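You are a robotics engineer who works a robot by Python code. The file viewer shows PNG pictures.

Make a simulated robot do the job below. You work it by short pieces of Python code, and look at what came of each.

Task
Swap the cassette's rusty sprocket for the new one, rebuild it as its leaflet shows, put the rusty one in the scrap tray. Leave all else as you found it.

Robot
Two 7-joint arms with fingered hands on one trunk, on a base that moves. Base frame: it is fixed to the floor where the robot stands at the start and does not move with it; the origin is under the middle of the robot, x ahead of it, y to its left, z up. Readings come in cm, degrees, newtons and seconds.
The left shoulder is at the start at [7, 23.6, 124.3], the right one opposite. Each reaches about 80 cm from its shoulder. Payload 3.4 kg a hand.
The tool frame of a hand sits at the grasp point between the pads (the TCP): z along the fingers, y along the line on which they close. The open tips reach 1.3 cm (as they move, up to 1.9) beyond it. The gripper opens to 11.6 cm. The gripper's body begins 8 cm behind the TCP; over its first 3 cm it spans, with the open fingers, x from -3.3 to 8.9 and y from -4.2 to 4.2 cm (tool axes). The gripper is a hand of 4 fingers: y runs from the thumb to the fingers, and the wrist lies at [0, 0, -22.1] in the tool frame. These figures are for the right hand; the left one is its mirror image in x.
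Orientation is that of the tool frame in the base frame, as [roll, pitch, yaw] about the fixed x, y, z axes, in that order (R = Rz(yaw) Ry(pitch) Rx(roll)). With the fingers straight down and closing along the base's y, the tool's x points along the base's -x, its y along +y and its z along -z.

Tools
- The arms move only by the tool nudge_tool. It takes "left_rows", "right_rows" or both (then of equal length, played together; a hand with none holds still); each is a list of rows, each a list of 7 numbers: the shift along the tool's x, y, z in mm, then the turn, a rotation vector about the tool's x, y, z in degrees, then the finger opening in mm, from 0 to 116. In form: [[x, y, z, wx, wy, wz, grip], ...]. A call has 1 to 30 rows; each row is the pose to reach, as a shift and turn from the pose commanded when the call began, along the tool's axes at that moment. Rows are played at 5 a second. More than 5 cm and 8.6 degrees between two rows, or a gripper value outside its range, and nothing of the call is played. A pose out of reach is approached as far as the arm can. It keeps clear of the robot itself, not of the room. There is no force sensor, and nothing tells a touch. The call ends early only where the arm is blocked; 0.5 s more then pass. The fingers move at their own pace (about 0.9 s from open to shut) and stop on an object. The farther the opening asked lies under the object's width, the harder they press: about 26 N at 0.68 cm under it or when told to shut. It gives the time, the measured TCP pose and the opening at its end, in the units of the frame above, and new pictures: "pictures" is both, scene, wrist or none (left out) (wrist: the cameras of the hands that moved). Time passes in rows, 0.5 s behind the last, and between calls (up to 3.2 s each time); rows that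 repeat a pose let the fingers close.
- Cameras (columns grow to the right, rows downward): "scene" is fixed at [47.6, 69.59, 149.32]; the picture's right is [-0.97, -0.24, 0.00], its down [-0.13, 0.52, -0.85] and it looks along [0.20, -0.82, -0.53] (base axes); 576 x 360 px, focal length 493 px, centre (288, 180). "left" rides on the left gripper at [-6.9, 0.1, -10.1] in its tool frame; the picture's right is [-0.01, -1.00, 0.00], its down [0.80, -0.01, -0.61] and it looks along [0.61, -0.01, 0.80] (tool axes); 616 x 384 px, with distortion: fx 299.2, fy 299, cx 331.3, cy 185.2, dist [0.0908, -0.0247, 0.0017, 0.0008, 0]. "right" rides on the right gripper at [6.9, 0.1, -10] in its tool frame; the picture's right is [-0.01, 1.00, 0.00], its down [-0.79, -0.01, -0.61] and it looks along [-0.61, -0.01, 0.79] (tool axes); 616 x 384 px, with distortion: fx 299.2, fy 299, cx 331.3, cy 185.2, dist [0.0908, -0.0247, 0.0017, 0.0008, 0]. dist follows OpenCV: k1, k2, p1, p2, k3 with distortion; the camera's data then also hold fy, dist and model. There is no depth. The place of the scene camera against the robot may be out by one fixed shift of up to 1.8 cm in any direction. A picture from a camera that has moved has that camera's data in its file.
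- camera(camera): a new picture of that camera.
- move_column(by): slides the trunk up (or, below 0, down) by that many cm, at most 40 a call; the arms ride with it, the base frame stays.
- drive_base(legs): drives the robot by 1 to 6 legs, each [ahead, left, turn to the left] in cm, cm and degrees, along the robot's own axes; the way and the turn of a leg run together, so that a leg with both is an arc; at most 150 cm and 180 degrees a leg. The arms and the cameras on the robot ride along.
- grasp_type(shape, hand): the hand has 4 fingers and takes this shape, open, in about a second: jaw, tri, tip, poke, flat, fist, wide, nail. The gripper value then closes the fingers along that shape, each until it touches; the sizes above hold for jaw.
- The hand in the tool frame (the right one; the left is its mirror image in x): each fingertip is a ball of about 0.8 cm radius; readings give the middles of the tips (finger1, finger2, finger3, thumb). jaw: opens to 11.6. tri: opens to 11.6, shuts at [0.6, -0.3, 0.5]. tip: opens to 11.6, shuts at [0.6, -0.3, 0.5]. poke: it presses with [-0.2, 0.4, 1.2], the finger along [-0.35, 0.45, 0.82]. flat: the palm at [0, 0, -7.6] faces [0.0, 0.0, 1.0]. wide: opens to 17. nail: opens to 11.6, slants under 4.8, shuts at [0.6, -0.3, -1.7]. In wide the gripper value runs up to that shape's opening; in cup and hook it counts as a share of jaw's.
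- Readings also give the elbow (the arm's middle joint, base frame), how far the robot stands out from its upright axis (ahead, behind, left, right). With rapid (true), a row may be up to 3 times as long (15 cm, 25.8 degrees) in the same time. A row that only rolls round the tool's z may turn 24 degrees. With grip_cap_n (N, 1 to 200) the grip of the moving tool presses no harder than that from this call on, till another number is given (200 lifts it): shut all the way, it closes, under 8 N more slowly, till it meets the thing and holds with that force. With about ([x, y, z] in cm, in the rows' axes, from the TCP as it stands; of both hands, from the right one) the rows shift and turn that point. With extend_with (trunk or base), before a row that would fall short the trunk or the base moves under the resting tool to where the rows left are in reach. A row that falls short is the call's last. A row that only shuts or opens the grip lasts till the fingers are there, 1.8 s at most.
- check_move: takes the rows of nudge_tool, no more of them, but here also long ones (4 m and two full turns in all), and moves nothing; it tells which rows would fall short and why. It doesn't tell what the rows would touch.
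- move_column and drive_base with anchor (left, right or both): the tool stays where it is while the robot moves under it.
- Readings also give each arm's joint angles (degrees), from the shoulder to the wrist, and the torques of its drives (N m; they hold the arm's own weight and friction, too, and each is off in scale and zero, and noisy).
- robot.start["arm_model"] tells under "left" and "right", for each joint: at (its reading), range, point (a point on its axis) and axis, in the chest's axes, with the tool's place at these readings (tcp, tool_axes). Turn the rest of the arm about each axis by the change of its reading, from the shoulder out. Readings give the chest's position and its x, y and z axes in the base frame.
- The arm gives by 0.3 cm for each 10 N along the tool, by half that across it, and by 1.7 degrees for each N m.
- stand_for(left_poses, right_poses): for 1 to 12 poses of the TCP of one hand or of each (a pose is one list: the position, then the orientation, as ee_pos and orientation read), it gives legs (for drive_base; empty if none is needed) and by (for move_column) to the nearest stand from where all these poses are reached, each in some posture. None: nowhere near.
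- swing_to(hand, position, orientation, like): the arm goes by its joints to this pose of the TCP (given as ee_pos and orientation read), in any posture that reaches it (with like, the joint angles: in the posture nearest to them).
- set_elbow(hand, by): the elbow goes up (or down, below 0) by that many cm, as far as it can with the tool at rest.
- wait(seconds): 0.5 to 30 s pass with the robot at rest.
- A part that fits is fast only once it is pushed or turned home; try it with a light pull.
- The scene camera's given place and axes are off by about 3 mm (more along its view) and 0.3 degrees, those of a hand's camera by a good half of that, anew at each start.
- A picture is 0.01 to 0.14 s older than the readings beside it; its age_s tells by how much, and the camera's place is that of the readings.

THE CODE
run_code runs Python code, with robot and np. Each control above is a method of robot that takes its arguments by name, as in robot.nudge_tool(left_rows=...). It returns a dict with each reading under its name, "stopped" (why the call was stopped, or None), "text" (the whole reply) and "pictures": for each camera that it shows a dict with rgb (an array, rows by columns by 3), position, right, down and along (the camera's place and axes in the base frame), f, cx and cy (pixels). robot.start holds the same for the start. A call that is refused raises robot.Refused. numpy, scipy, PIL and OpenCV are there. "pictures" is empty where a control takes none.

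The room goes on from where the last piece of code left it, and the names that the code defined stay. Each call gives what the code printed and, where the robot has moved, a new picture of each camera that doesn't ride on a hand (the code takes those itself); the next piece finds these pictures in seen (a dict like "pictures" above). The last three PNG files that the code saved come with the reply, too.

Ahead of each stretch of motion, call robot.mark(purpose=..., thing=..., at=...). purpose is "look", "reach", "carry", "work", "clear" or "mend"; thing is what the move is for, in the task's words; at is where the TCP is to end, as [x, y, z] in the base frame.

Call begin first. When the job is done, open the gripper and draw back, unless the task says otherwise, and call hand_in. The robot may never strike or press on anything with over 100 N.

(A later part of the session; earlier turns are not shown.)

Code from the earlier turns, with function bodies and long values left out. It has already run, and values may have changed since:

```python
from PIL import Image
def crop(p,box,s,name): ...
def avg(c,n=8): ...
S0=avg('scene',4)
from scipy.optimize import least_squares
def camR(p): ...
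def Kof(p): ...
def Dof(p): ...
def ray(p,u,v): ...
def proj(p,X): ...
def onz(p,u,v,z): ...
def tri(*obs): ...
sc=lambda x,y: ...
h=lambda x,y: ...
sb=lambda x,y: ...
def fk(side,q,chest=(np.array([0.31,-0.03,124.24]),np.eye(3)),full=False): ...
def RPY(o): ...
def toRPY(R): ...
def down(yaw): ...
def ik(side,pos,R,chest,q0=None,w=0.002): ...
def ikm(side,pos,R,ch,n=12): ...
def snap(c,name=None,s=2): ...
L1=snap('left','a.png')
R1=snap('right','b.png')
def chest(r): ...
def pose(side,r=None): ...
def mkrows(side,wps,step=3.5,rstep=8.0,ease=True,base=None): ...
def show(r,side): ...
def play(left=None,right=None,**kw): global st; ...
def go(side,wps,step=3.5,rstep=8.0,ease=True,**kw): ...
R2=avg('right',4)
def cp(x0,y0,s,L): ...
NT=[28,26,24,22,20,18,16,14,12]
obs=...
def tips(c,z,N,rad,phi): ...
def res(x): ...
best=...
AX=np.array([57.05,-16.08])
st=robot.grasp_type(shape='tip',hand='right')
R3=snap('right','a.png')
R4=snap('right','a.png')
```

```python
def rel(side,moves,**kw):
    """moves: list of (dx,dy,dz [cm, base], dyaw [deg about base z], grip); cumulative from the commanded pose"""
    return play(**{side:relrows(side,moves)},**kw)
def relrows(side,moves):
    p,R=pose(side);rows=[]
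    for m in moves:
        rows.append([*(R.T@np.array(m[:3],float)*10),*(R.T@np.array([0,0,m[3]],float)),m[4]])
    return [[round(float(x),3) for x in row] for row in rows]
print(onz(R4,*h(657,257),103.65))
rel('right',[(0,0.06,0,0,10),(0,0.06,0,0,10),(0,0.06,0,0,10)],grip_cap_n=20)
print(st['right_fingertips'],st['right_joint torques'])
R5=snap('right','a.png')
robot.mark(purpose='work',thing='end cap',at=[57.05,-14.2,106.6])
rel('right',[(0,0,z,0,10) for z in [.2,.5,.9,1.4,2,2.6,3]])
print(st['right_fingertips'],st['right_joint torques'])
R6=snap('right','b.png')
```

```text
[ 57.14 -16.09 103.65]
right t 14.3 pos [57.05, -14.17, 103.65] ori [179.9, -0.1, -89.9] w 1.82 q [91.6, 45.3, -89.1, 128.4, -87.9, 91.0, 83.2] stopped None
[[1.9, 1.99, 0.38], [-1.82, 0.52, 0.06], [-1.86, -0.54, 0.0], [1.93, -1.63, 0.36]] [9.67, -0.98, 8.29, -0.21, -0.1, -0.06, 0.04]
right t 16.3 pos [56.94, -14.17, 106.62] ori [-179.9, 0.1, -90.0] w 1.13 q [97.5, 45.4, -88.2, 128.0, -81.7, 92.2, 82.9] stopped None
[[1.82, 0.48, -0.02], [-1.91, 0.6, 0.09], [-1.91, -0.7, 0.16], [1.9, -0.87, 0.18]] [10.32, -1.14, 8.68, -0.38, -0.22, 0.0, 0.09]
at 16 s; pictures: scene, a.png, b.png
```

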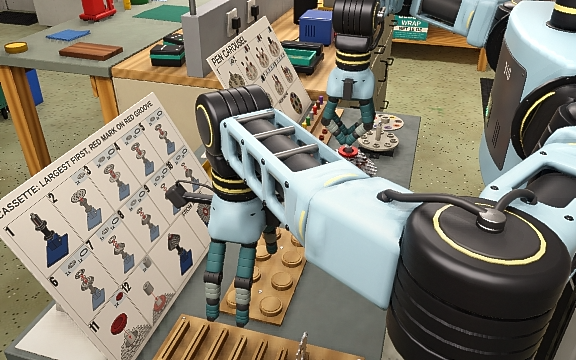

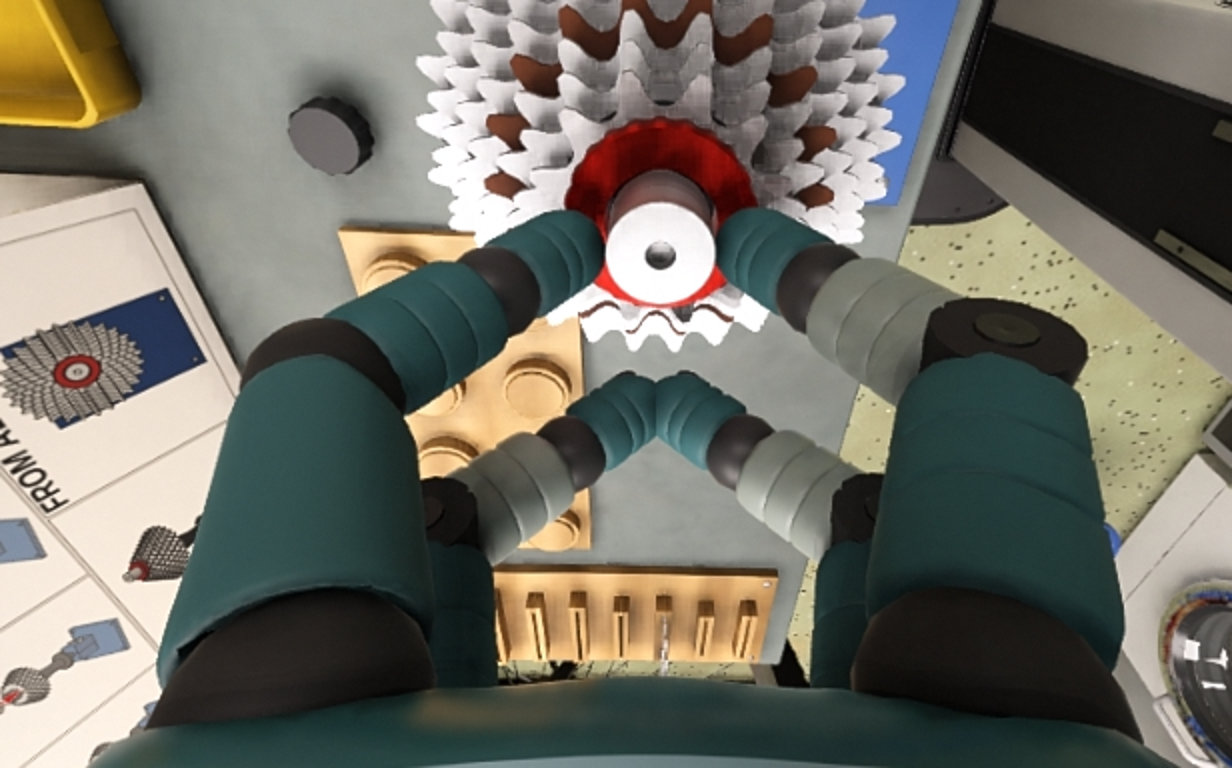

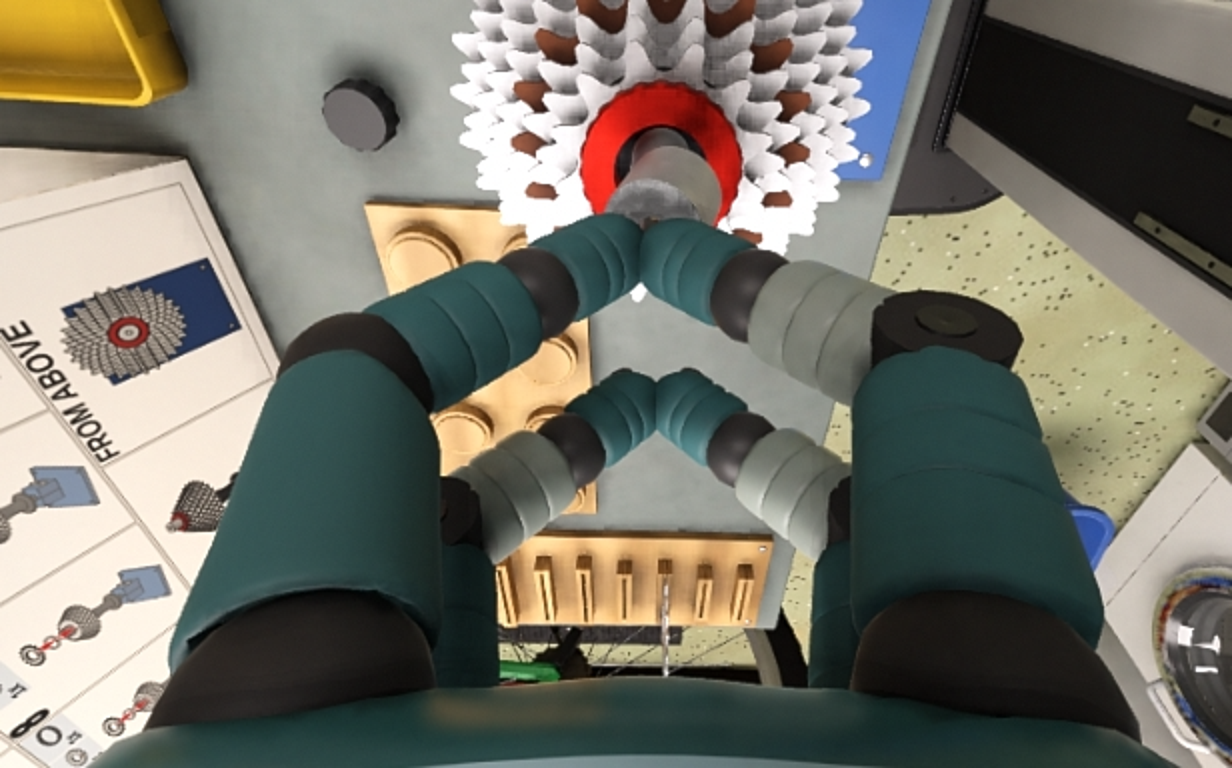

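```python
R7=snap('right');S7=snap('scene')
crop(R7,(270,10,390,160),7,'a.png');crop(S7,(315,110,395,180),12,'b.png');crop(R6,(270,10,390,160),7,'c.png')
```

```text
at 16 s; pictures: a.png, b.png, c.png
```

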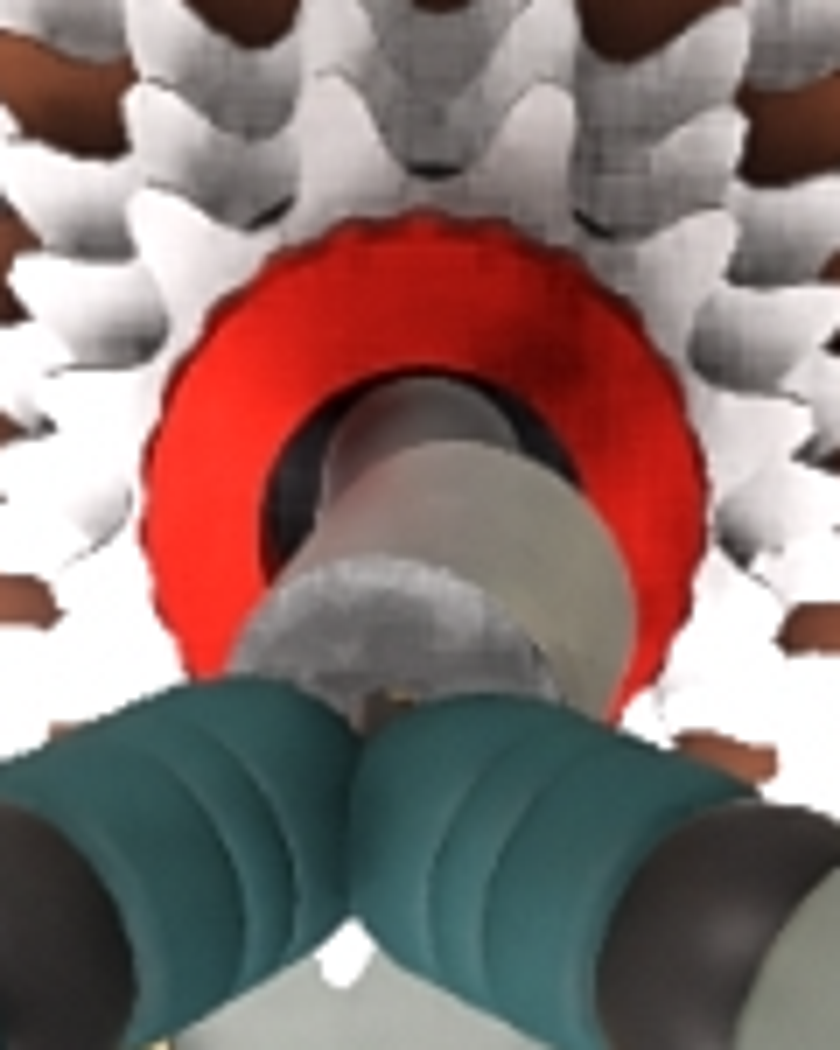

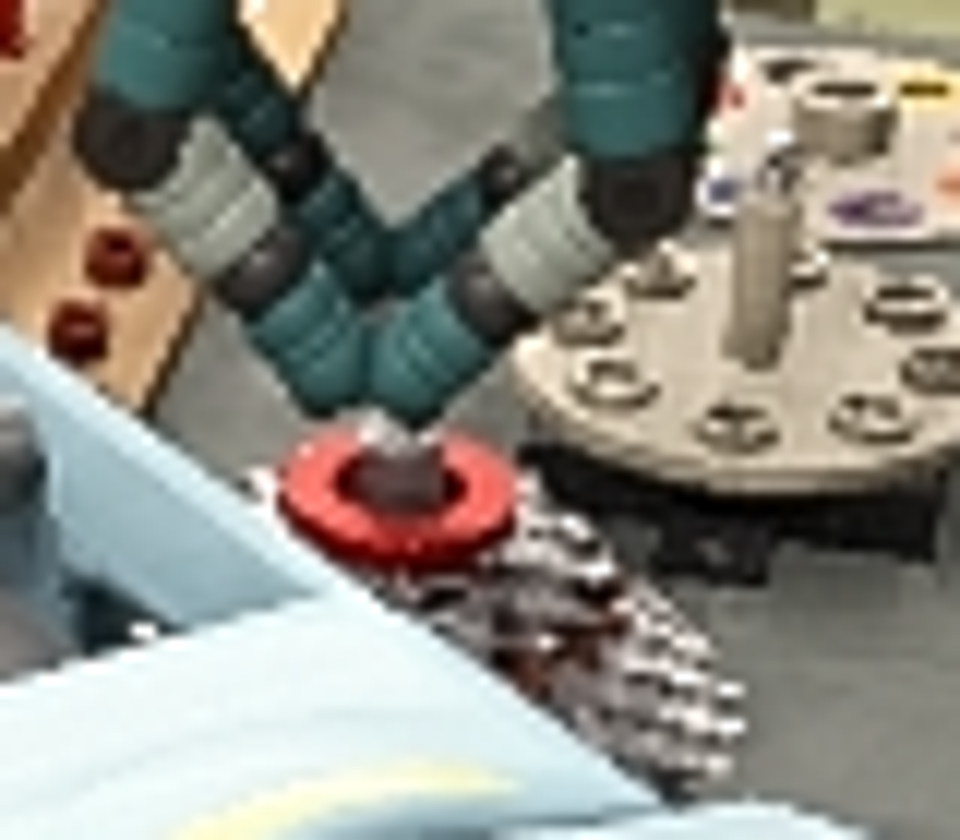

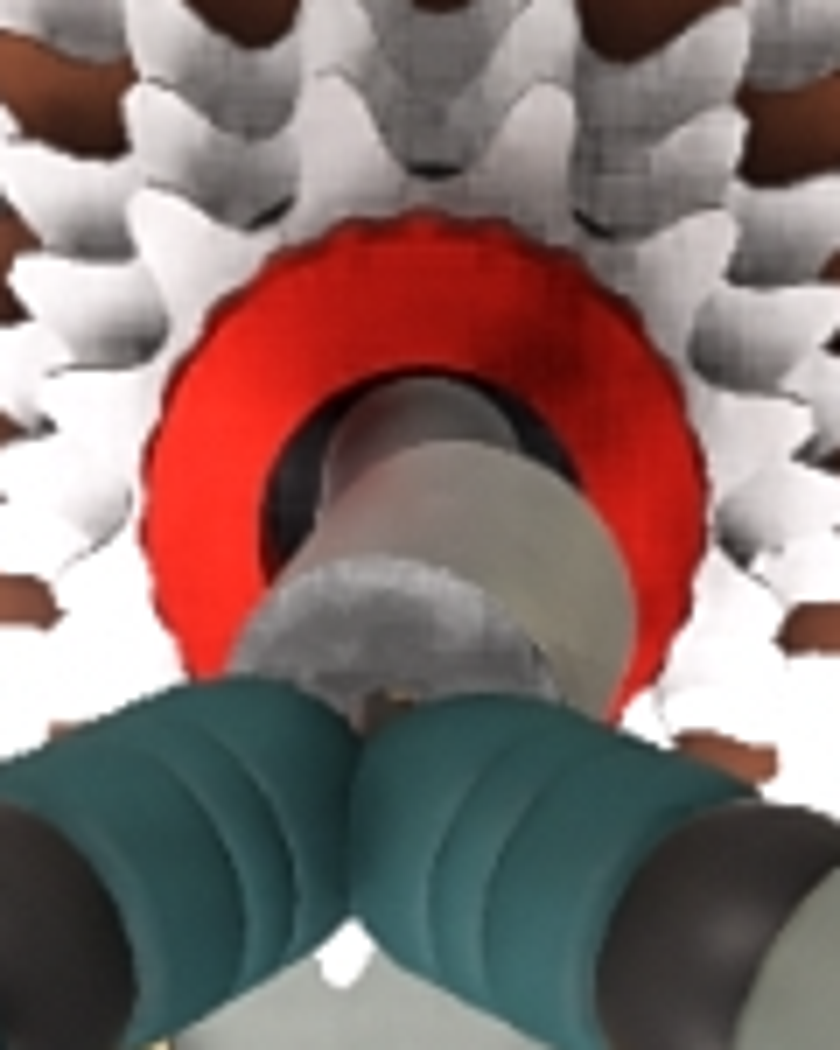

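```python
R7=avg('right',4)
def circ(c,n,rad,m=360):
    n=np.array(n,float);n/=np.linalg.norm(n);a=np.cross(n,[0,1,0.01]);a/=np.linalg.norm(a);b=np.cross(n,a)
    t=np.linspace(0,2*np.pi,m,endpoint=False);return np.array(c)+rad*(np.outer(np.cos(t),a)+np.outer(np.sin(t),b))
def dist2curve(U,C):
    U=np.array(U);A=C;B=np.roll(C,-1,0);D=B-A;out=[]
    for u in U:
        t=np.clip(((u-A)*D).sum(1)/np.maximum((D*D).sum(1),1e-12),0,1);E=u-(A+t[:,None]*D);i=np.argmin((E*E).sum(1))
        out.append((E[i,0]*D[i,1]-E[i,1]*D[i,0])/max(np.linalg.norm(D[i]),1e-9))
    return np.array(out)
top=cp(270,10,7,[(230,670),(255,620),(300,580),(340,562),(385,557),(440,566),(490,592),(530,635),(558,690)])
bot=cp(270,10,7,[(385,465),(420,445),(460,440),(510,450),(560,478),(600,520),(628,575),(636,630),(625,690)])
for Hc in [1.7,2.0,2.3]:
    def f(x):
        n=np.array([x[3],x[4],1.]);n/=np.linalg.norm(n)
        return np.r_[dist2curve(top,proj(R7,circ(x[:3]+n*Hc,n,1.025))),dist2curve(bot,proj(R7,circ(x[:3],n,1.025))),proj(R7,x[:3]+n*Hc)[0]-cp(270,10,7,[(390,715)])[0]]
    s=least_squares(f,[56.8,-16,103.4,.2,0]);n=np.r_[s.x[3:],1];n/=np.linalg.norm(n);print(Hc,s.x,s.x[:3]+n*Hc,np.std(s.fun))
p,R=pose('right');print([p+R@np.array(t) for t in st['right_fingertips']])
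print(onz(R7,*cp(270,10,7,[(427,515)])[0],102.1))
g=(np.clip(R7['rgb']/255.,0,1)**0.6*255).astype(np.uint8)
crop(g,(290,55,370,150),12,'a.png')
```

```text
std 6.019529714336411
1.7 [ 56.86 -16.11 103.4    0.31   0.05] [ 57.36 -16.02 105.02] 0.6549705932342287
2.0 [ 56.85 -15.98 103.06   0.28  -0.  ] [ 57.38 -15.99 104.99] 0.7754937731027182
2.3 [ 56.83 -15.88 102.77   0.25  -0.04] [ 57.39 -15.98 105.  ] 0.9151612086298928
[array([ 56.46, -15.99, 106.64]), array([ 56.34, -12.26, 106.53]), array([ 57.64, -12.26, 106.46]), array([ 57.81, -16.07, 106.44])]
[ 57.2  -16.24 102.1 ]
at 16 s; pictures: a.png
```

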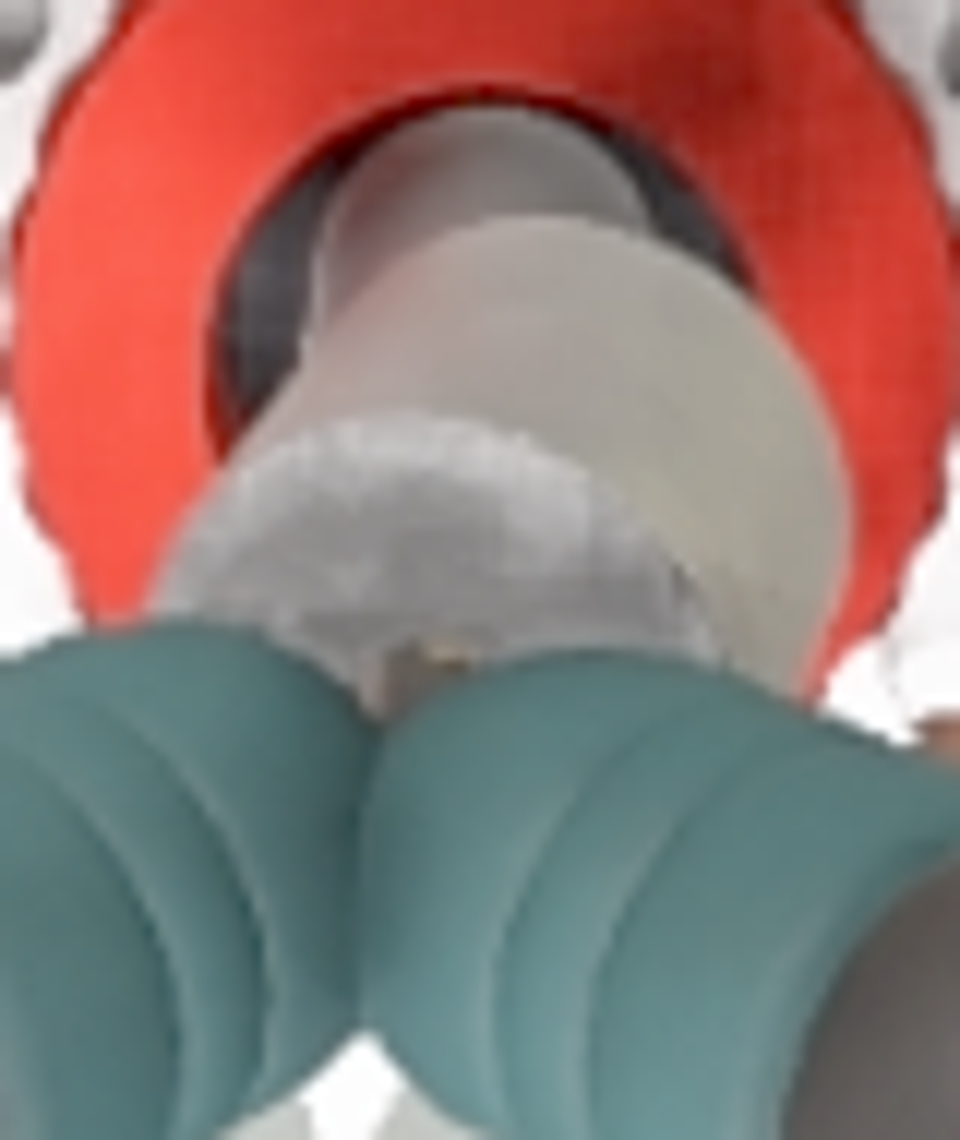

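```python
from PIL import ImageDraw
def overlay(p,box,s,name,curves=(),pts=(),gamma=1.0,method=Image.BICUBIC):
    g=(np.clip(p['rgb']/255.,0,1)**gamma*255).astype(np.uint8)
    im=Image.fromarray(g).crop(box);im=im.resize((int(im.width*s),int(im.height*s)),method);d=ImageDraw.Draw(im)
    cols=['lime','cyan','magenta','yellow','orange','blue']
    f=lambda U:[((u+.5-box[0])*s,(v+.5-box[1])*s) for u,v in U]
    for i,C in enumerate(curves):
        U=f(proj(p,C));d.line(U+U[:1],fill=cols[i%6],width=1)
    for i,C in enumerate(pts):
        for u,v in f(proj(p,C)): d.ellipse([u-2,v-2,u+2,v+2],fill=cols[i%6])
    im.save(name)
S7=avg('scene',6)
lc=circ([*AX,102.1],[0,0,1],1.96)
overlay(S7,(330,125,370,165),24,'a.png',[lc,circ([56.72,-15.95,103.4],[.31,.05,1],1.025),circ([*AX,103.3],[0,0,1],.68)])
crop(S7,(330,125,370,165),24,'b.png')
overlay(S0,(330,125,370,165),24,'c.png',[lc,circ([*AX,103.65],[0,0,1],1.025)])
```

```text
std 0.6585176878362038
at 16 s; pictures: a.png, b.png, c.png
```

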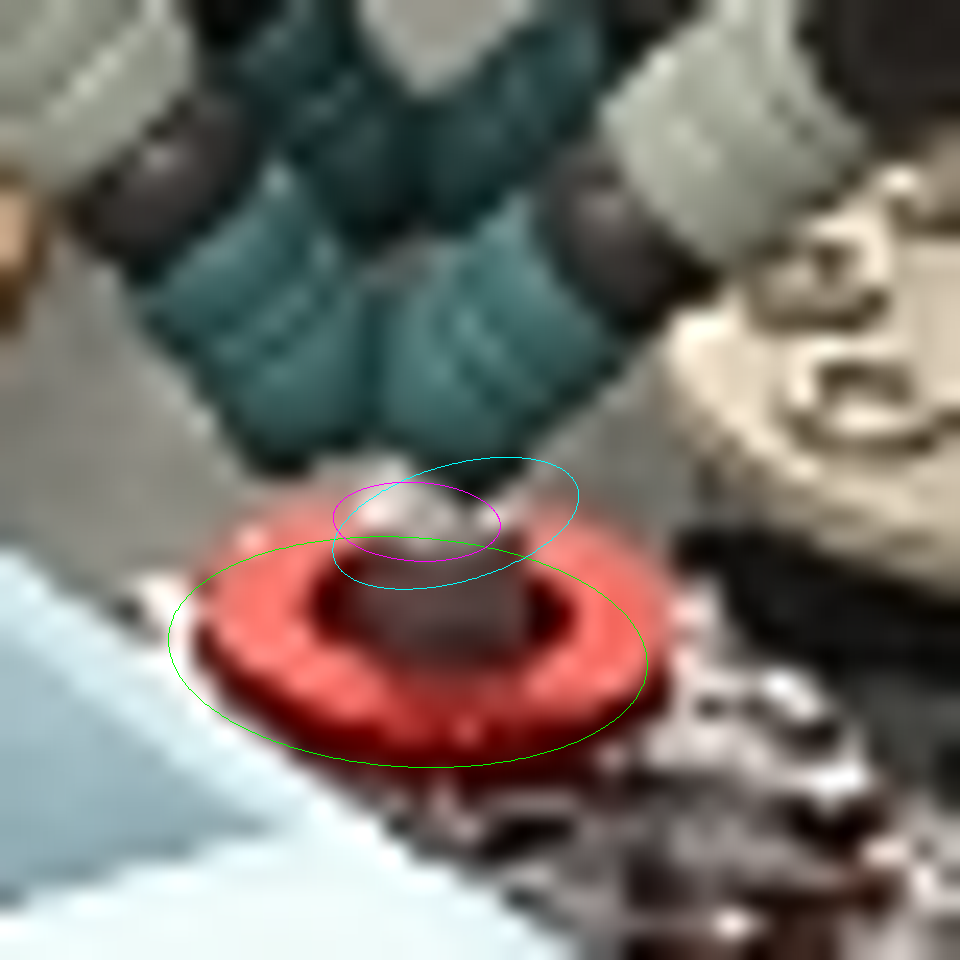

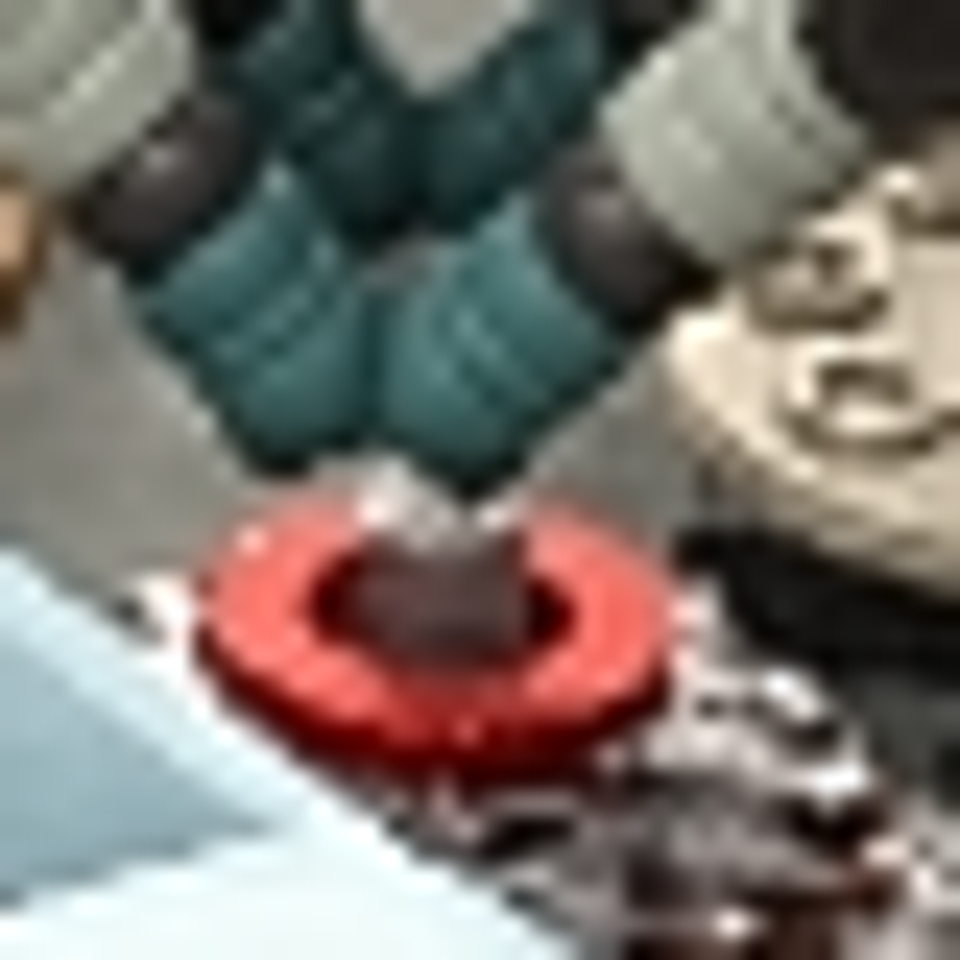

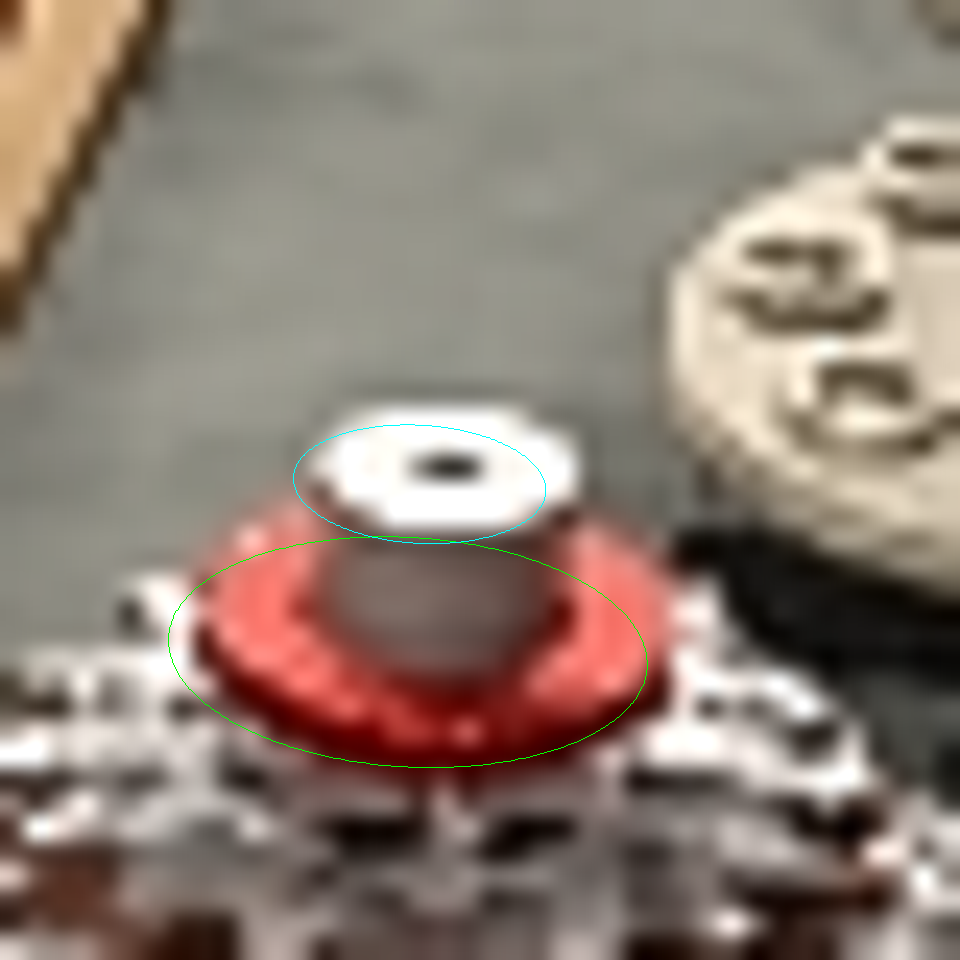

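```python
def tiltR(az,th,side='left'):
    """tool z leans th from straight down toward azimuth az; camera on the low/back side"""
    a=np.radians(az);t=np.radians(th);u=np.array([np.cos(a),np.sin(a),0])
    z=u*np.sin(t)+np.array([0,0,-np.cos(t)]);x=u*np.cos(t)+np.array([0,0,np.sin(t)])
    if side=='right':x=-x
    return np.c_[x,np.cross(z,x),z]
ch=chest(st)
for az in [-90,-80,-70]:
  for th in [30,45]:
    u=np.array([np.cos(np.radians(az)),np.sin(np.radians(az))]);p=np.r_[AX-u*9,103.5];R=tiltR(az,th)
    q,e=ik('left',p,R,ch,st['left_joint angles']);_,_,pts=fk('left',q,ch,True)
    print(az,th,p,q.round(),round(e,2),'cam',p+R@[-6.9,.1,-10.1],'elb',pts[3],'wr',pts[5])
pL=np.r_[AX-9*np.array([np.cos(np.radians(-80)),np.sin(np.radians(-80))]),103.5];RL=tiltR(-80,40)
rows=mkrows('left',[(pL,RL,116)]);print(len(rows))
print(robot.check_move(left_rows=rows)['text'])
```

```text
-90 30 [ 57.05  -7.08 103.5 ] [ 88.  35. -91. 123. -91.  59.  87.] 0.0 cam [ 56.95   3.95 108.8 ] elb [ 53.04  34.2  123.44] wr [ 57.05   3.99 122.67]
-90 45 [ 57.05  -7.08 103.5 ] [ 81.  45. -91. 127. -92.  43.  78.] 0.0 cam [ 56.95   4.94 105.76] elb [ 50.07  38.21 120.84] wr [ 57.05   8.58 119.15]
-80 30 [ 55.49  -7.22 103.5 ] [  80.   35.  -84.  129. -104.   66.  105.] 0.0 cam [ 53.47   3.62 108.8 ] elb [ 52.79  34.06 120.19] wr [ 53.57   3.69 122.67]
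-80 45 [ 55.49  -7.22 103.5 ] [  64.   45.  -78.  135. -113.   54.   99.] 0.0 cam [ 53.3    4.6  105.76] elb [ 48.5   38.17 115.52] wr [ 52.77   8.2  119.16]
-70 30 [ 53.97  -7.62 103.5 ] [  70.   31.  -78.  134. -116.   77.  120.] 0.0 cam [ 50.11   2.7  108.8 ] elb [ 52.64  32.52 116.42] wr [ 50.18   2.78 122.67]
-70 45 [ 53.97  -7.62 103.5 ] [  49.   39.  -68.  141. -131.   68.  111.] 0.25 cam [ 49.77   3.64 105.76] elb [ 47.    35.95 109.96] wr [ 48.93   6.96 119.19]
15
every row is in reach
left fingertips at the last pose, as now bent (base frame): [[48.7, -7.4, 101.9], [49.2, -10.2, 104.4], [62.2, -7.9, 104.4], [61.7, -5.1, 101.9]]
at 16 s; pictures: scene
```

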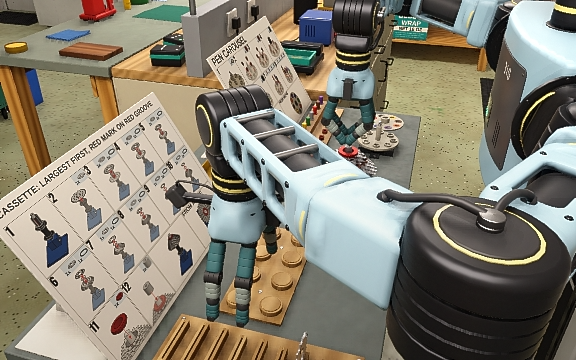

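```python
robot.mark(purpose='look',thing='end cap',at=pL.tolist())
play(left=rows)
L3=avg('left',4);R8=avg('right',2)
Image.fromarray(L3['rgb']).resize((1232,768),Image.BICUBIC).save('a.png')
u,v=proj(L3,[*AX,104])[0];print(u,v)
crop(L3,(int(u)-60,int(v)-70,int(u)+60,int(v)+50),9,'b.png')
```

```text
left t 19.9 pos [55.49, -7.36, 103.46] ori [179.7, -40.0, -80.2] w 11.59 q [94.5, 41.7, -101.9, 134.3, -105.3, 42.3, 107.8] stopped None
std 2.595289812321715
std 7.776251634650072
331.6560471382242 212.80699181637056
at 20 s; pictures: scene, a.png, b.png
```

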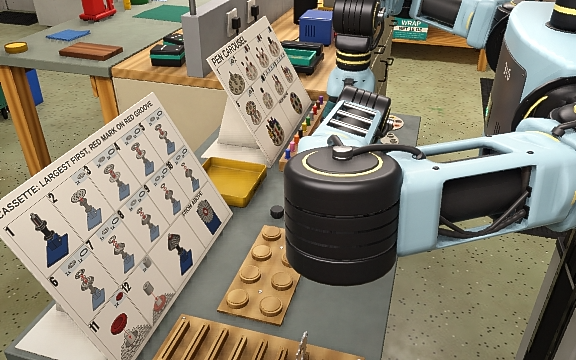

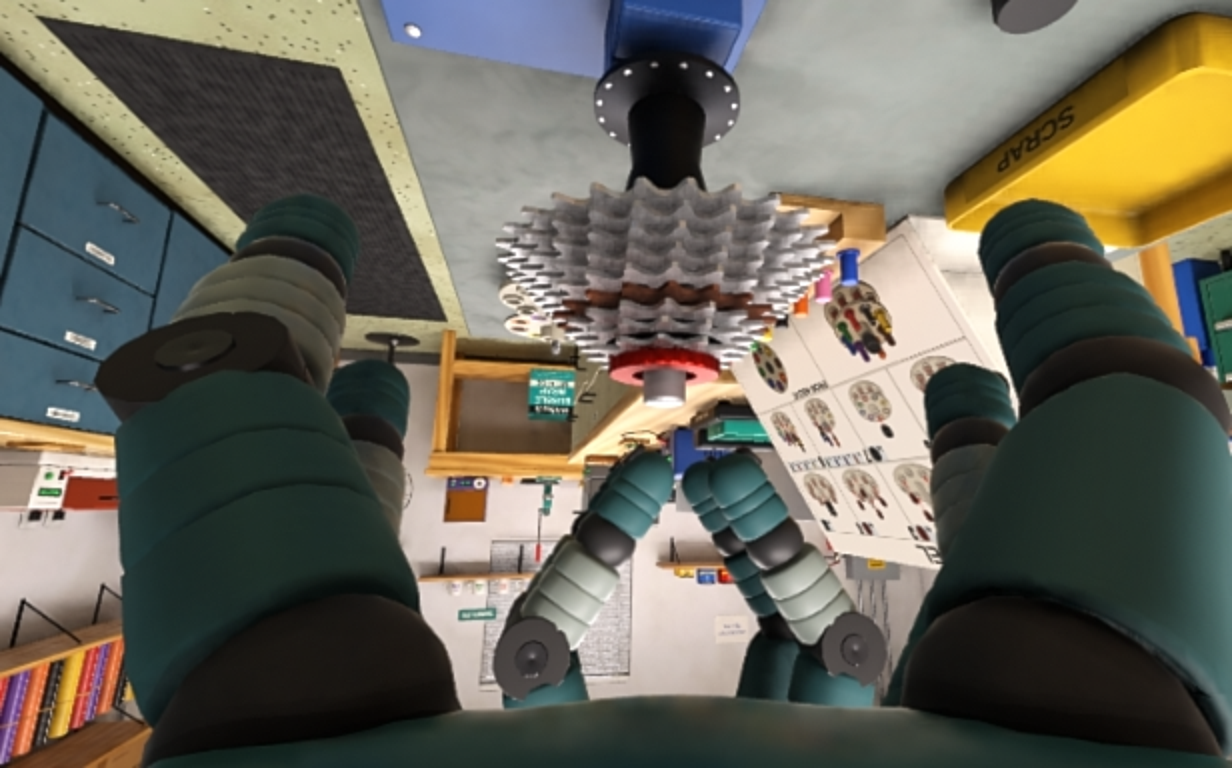

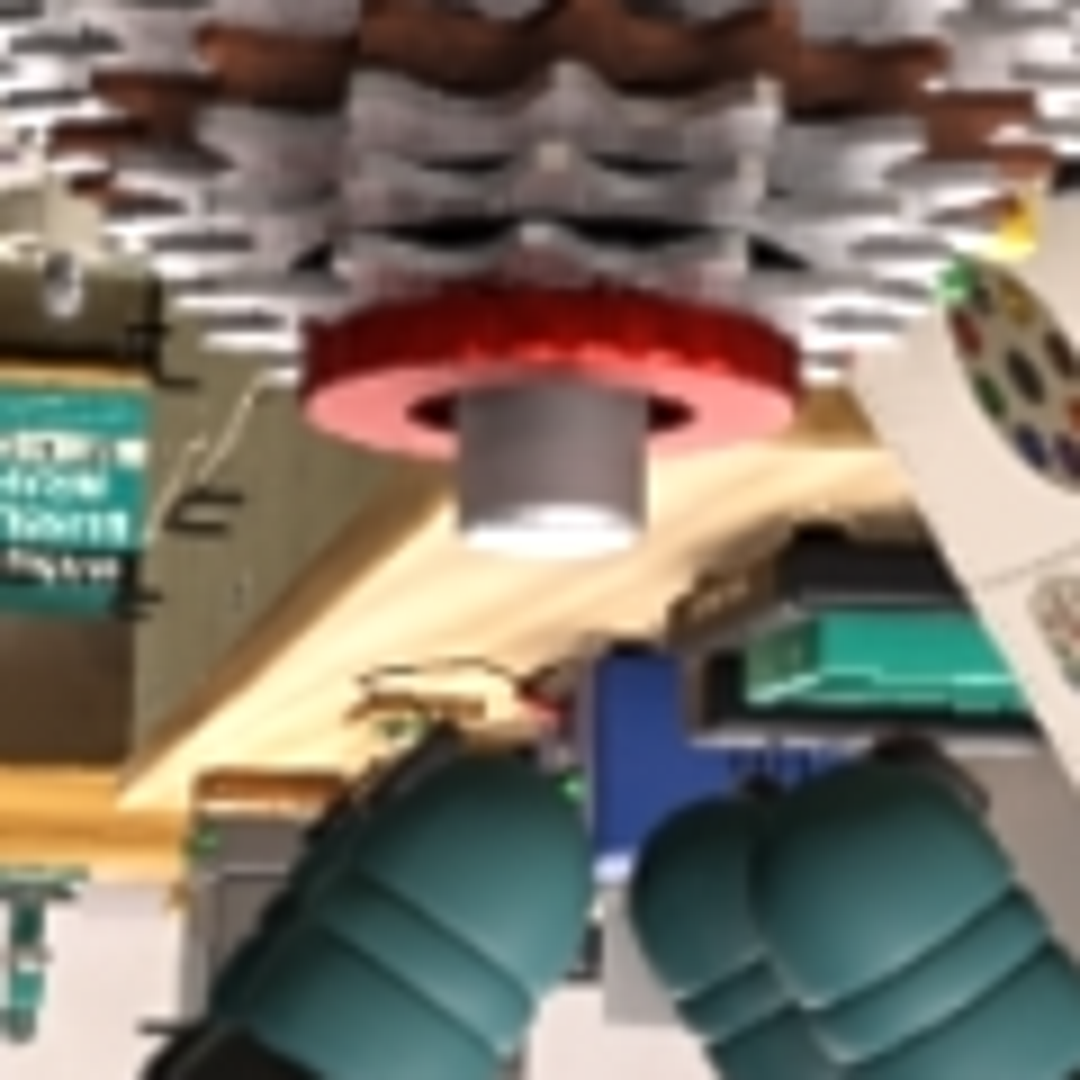

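```python
R8=snap('right','a.png');S8=snap('scene','b.png');print(st['right_fingertips'],st['right_grip_width'])
```

```text
[[1.9, 1.3, 0.53], [-1.97, 1.33, 0.49], [-1.91, -1.34, 0.45], [1.93, -1.26, 0.52]] 0.9
at 20 s; pictures: a.png, b.png
```

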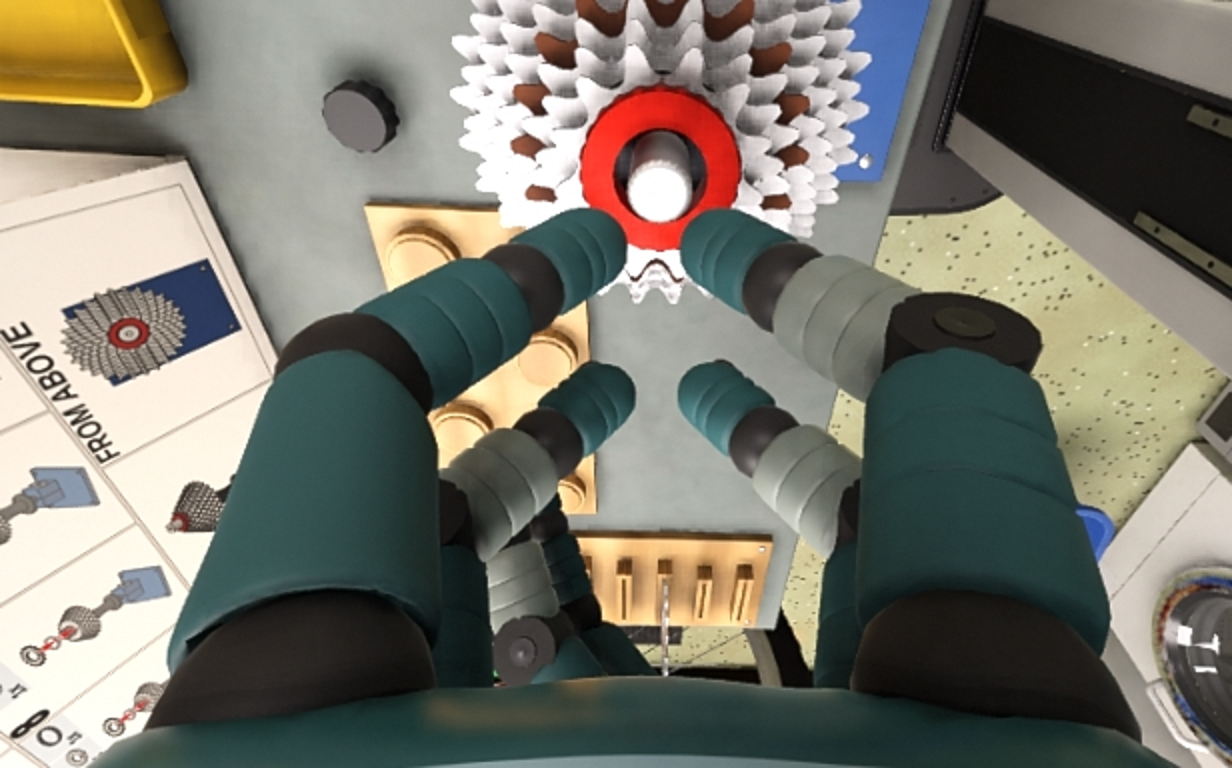

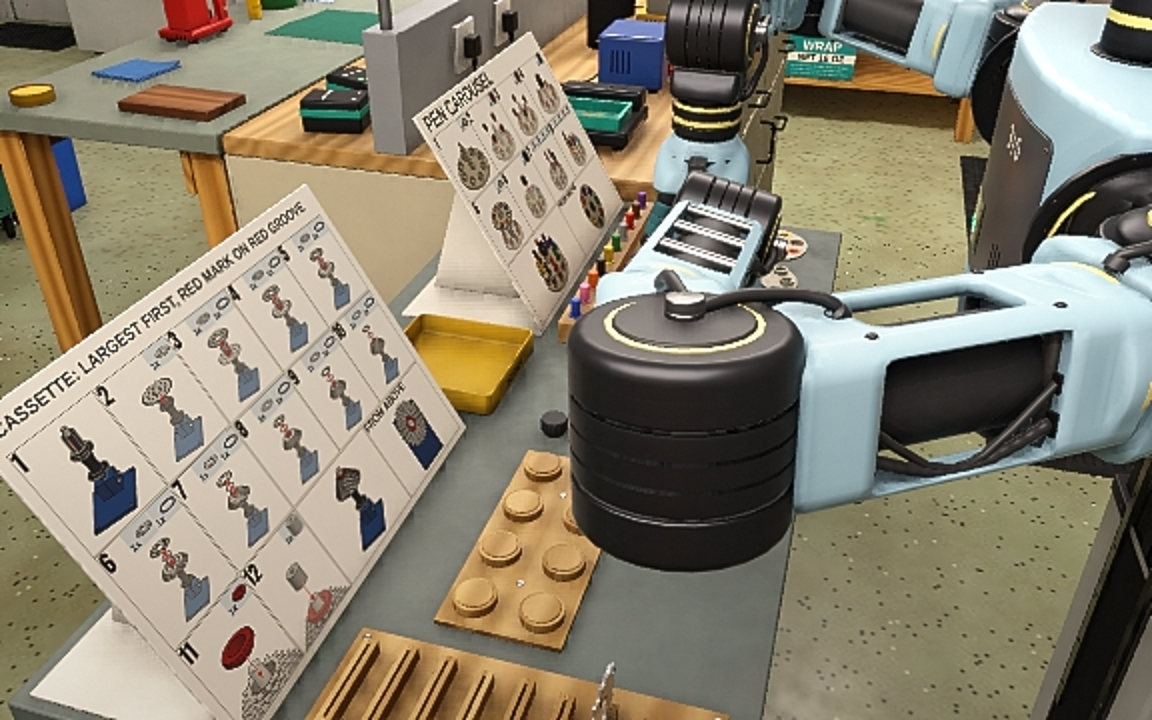

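```python
R8=avg('right',6);S8=avg('scene',4)
def diff(a,b,name,s=2):
    A=a['rgb'].astype(float);B=b['rgb'].astype(float);B*=np.median(A.reshape(-1,3)/np.maximum(B.reshape(-1,3),1),0)
    d=np.clip(np.abs(A-B).max(2)*4,0,255).astype(np.uint8);im=Image.fromarray(d);im.resize((im.width*s,im.height*s)).save(name)
diff(S7,S8,'a.png');diff(R7,R8,'b.png')
crop(L3,(0,0,616,200),2.6,'c.png')
```

```text
std 5.8261699612727345
std 0.5975489999531046
at 20 s; pictures: a.png, b.png, c.png
```

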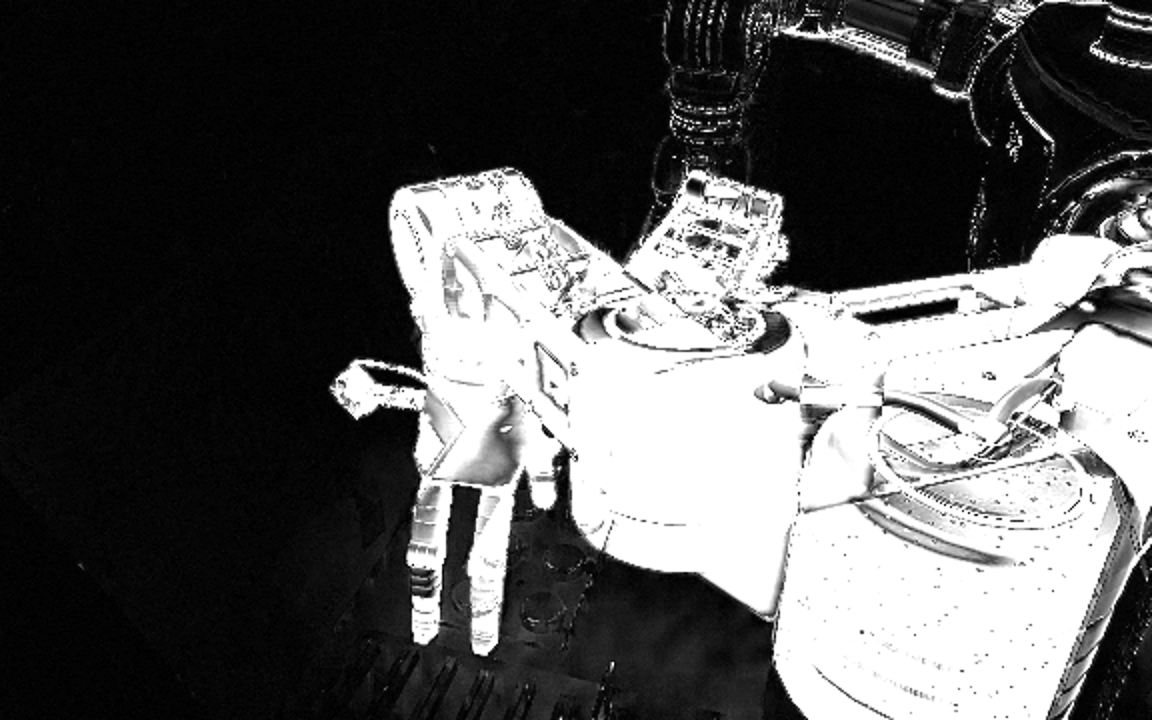

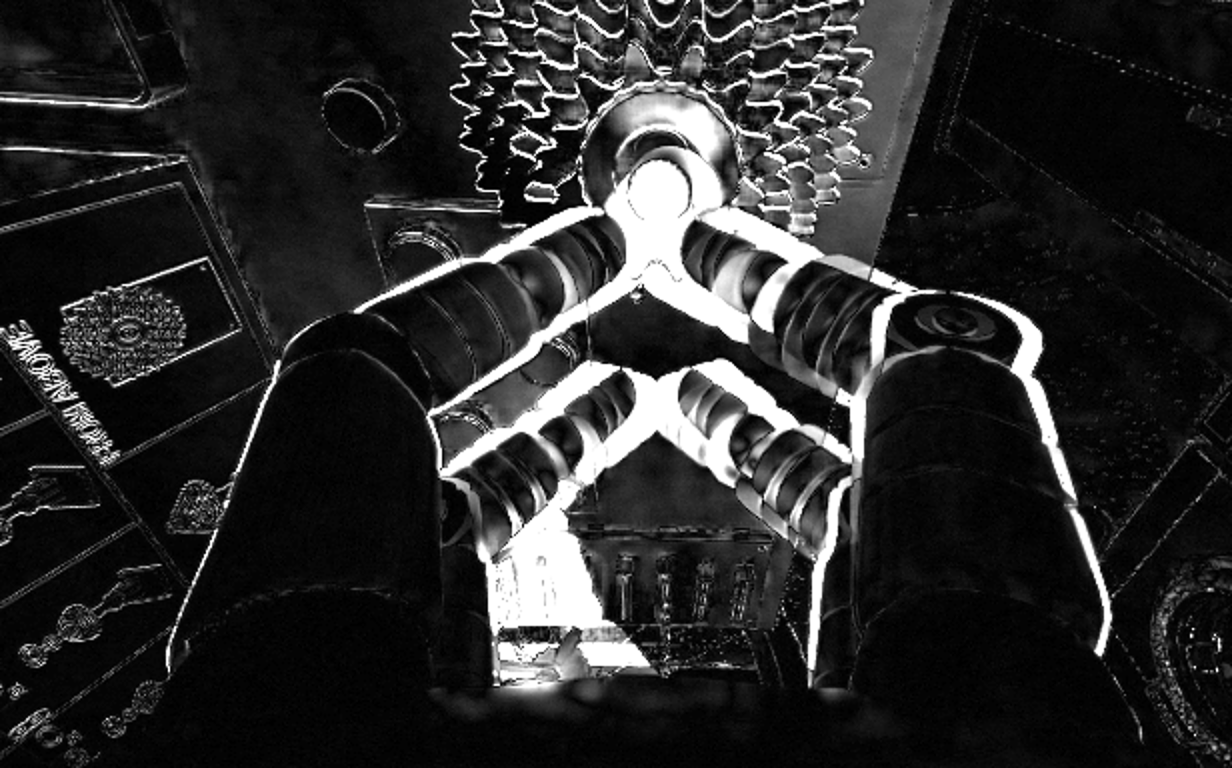

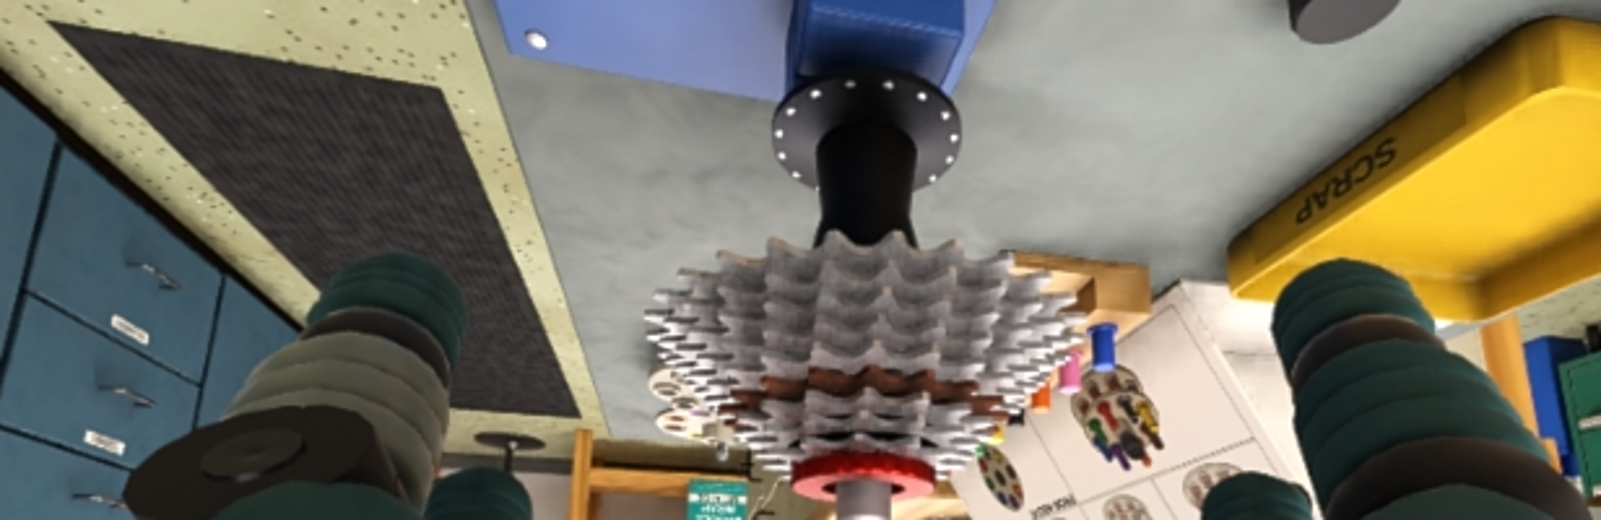

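```python
robot.mark(purpose='mend',thing='end cap',at=[52,-3,106])
go('left',[([52,-3,106],tiltR(-95,0),116)])
L4=avg('left',3)
crop(L4,(0,0,616,384),2.5,'a.png')
```

```text
left t 21.9 pos [51.83, -3.08, 106.03] ori [-179.9, -0.1, -94.7] w 11.59 q [109.3, 19.1, -97.8, 122.6, -75.5, 79.2, 96.0] stopped None
std 5.764382426747407
at 22 s; pictures: scene, a.png
```

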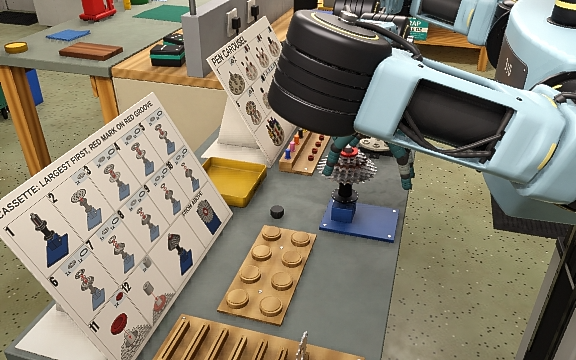

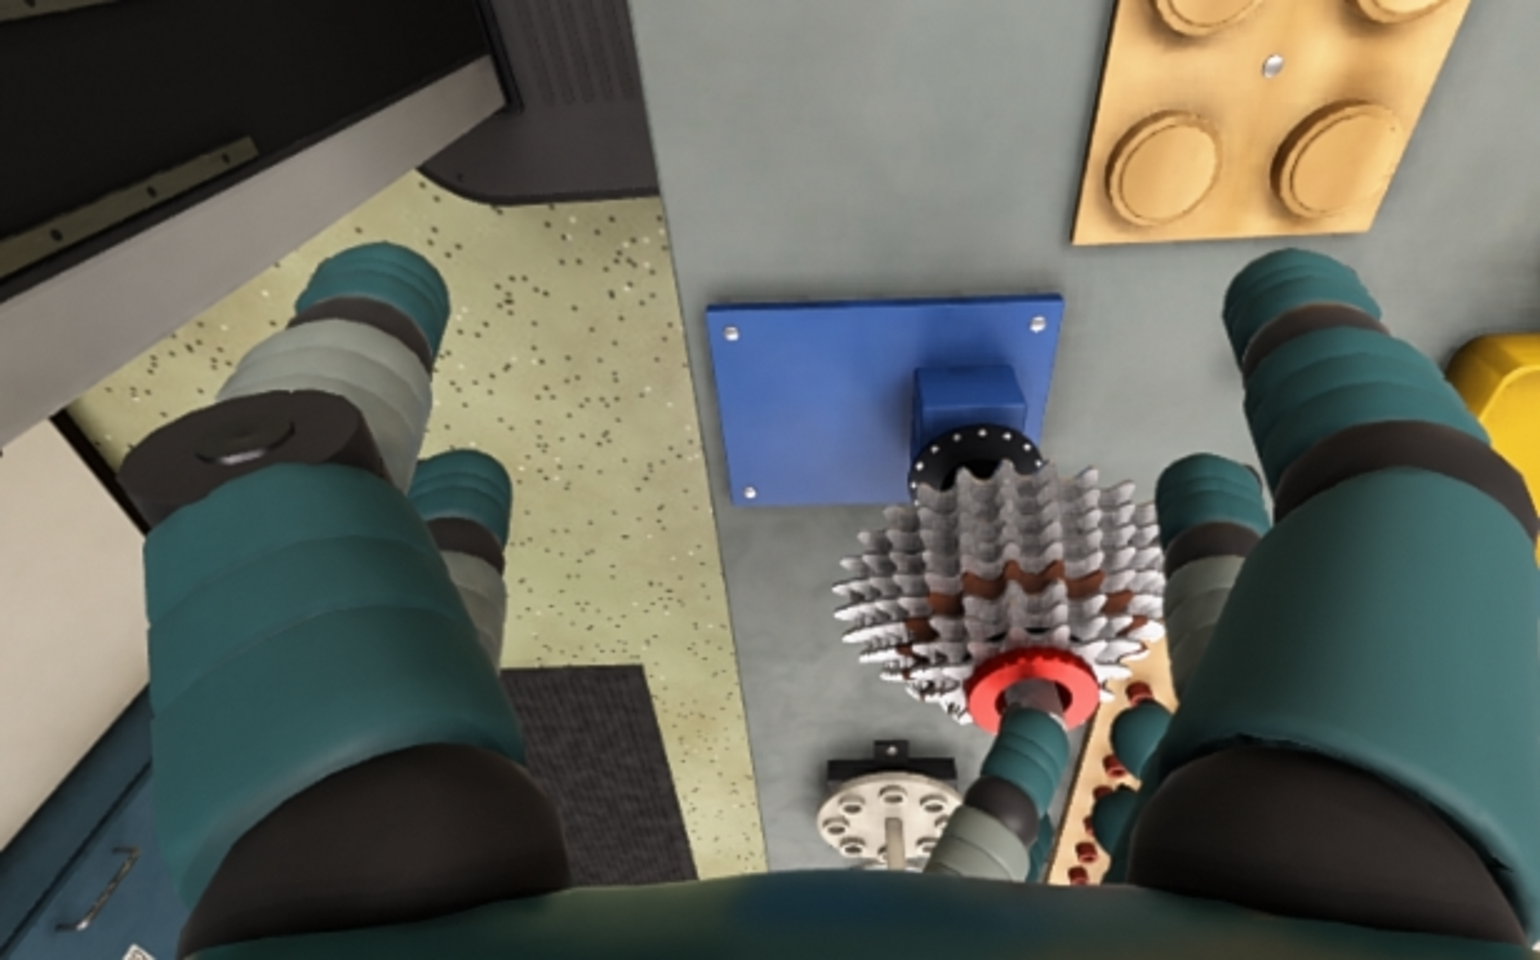

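```python
S9=avg('scene',4);diff(S0,S9,'a.png')
crop(S9,(260,100,576,360),4,'b.png')
crop(L4,(0,0,330,384),3.5,'c.png')
```

```text
std 0.599045244946477
at 22 s; pictures: a.png, b.png, c.png
```

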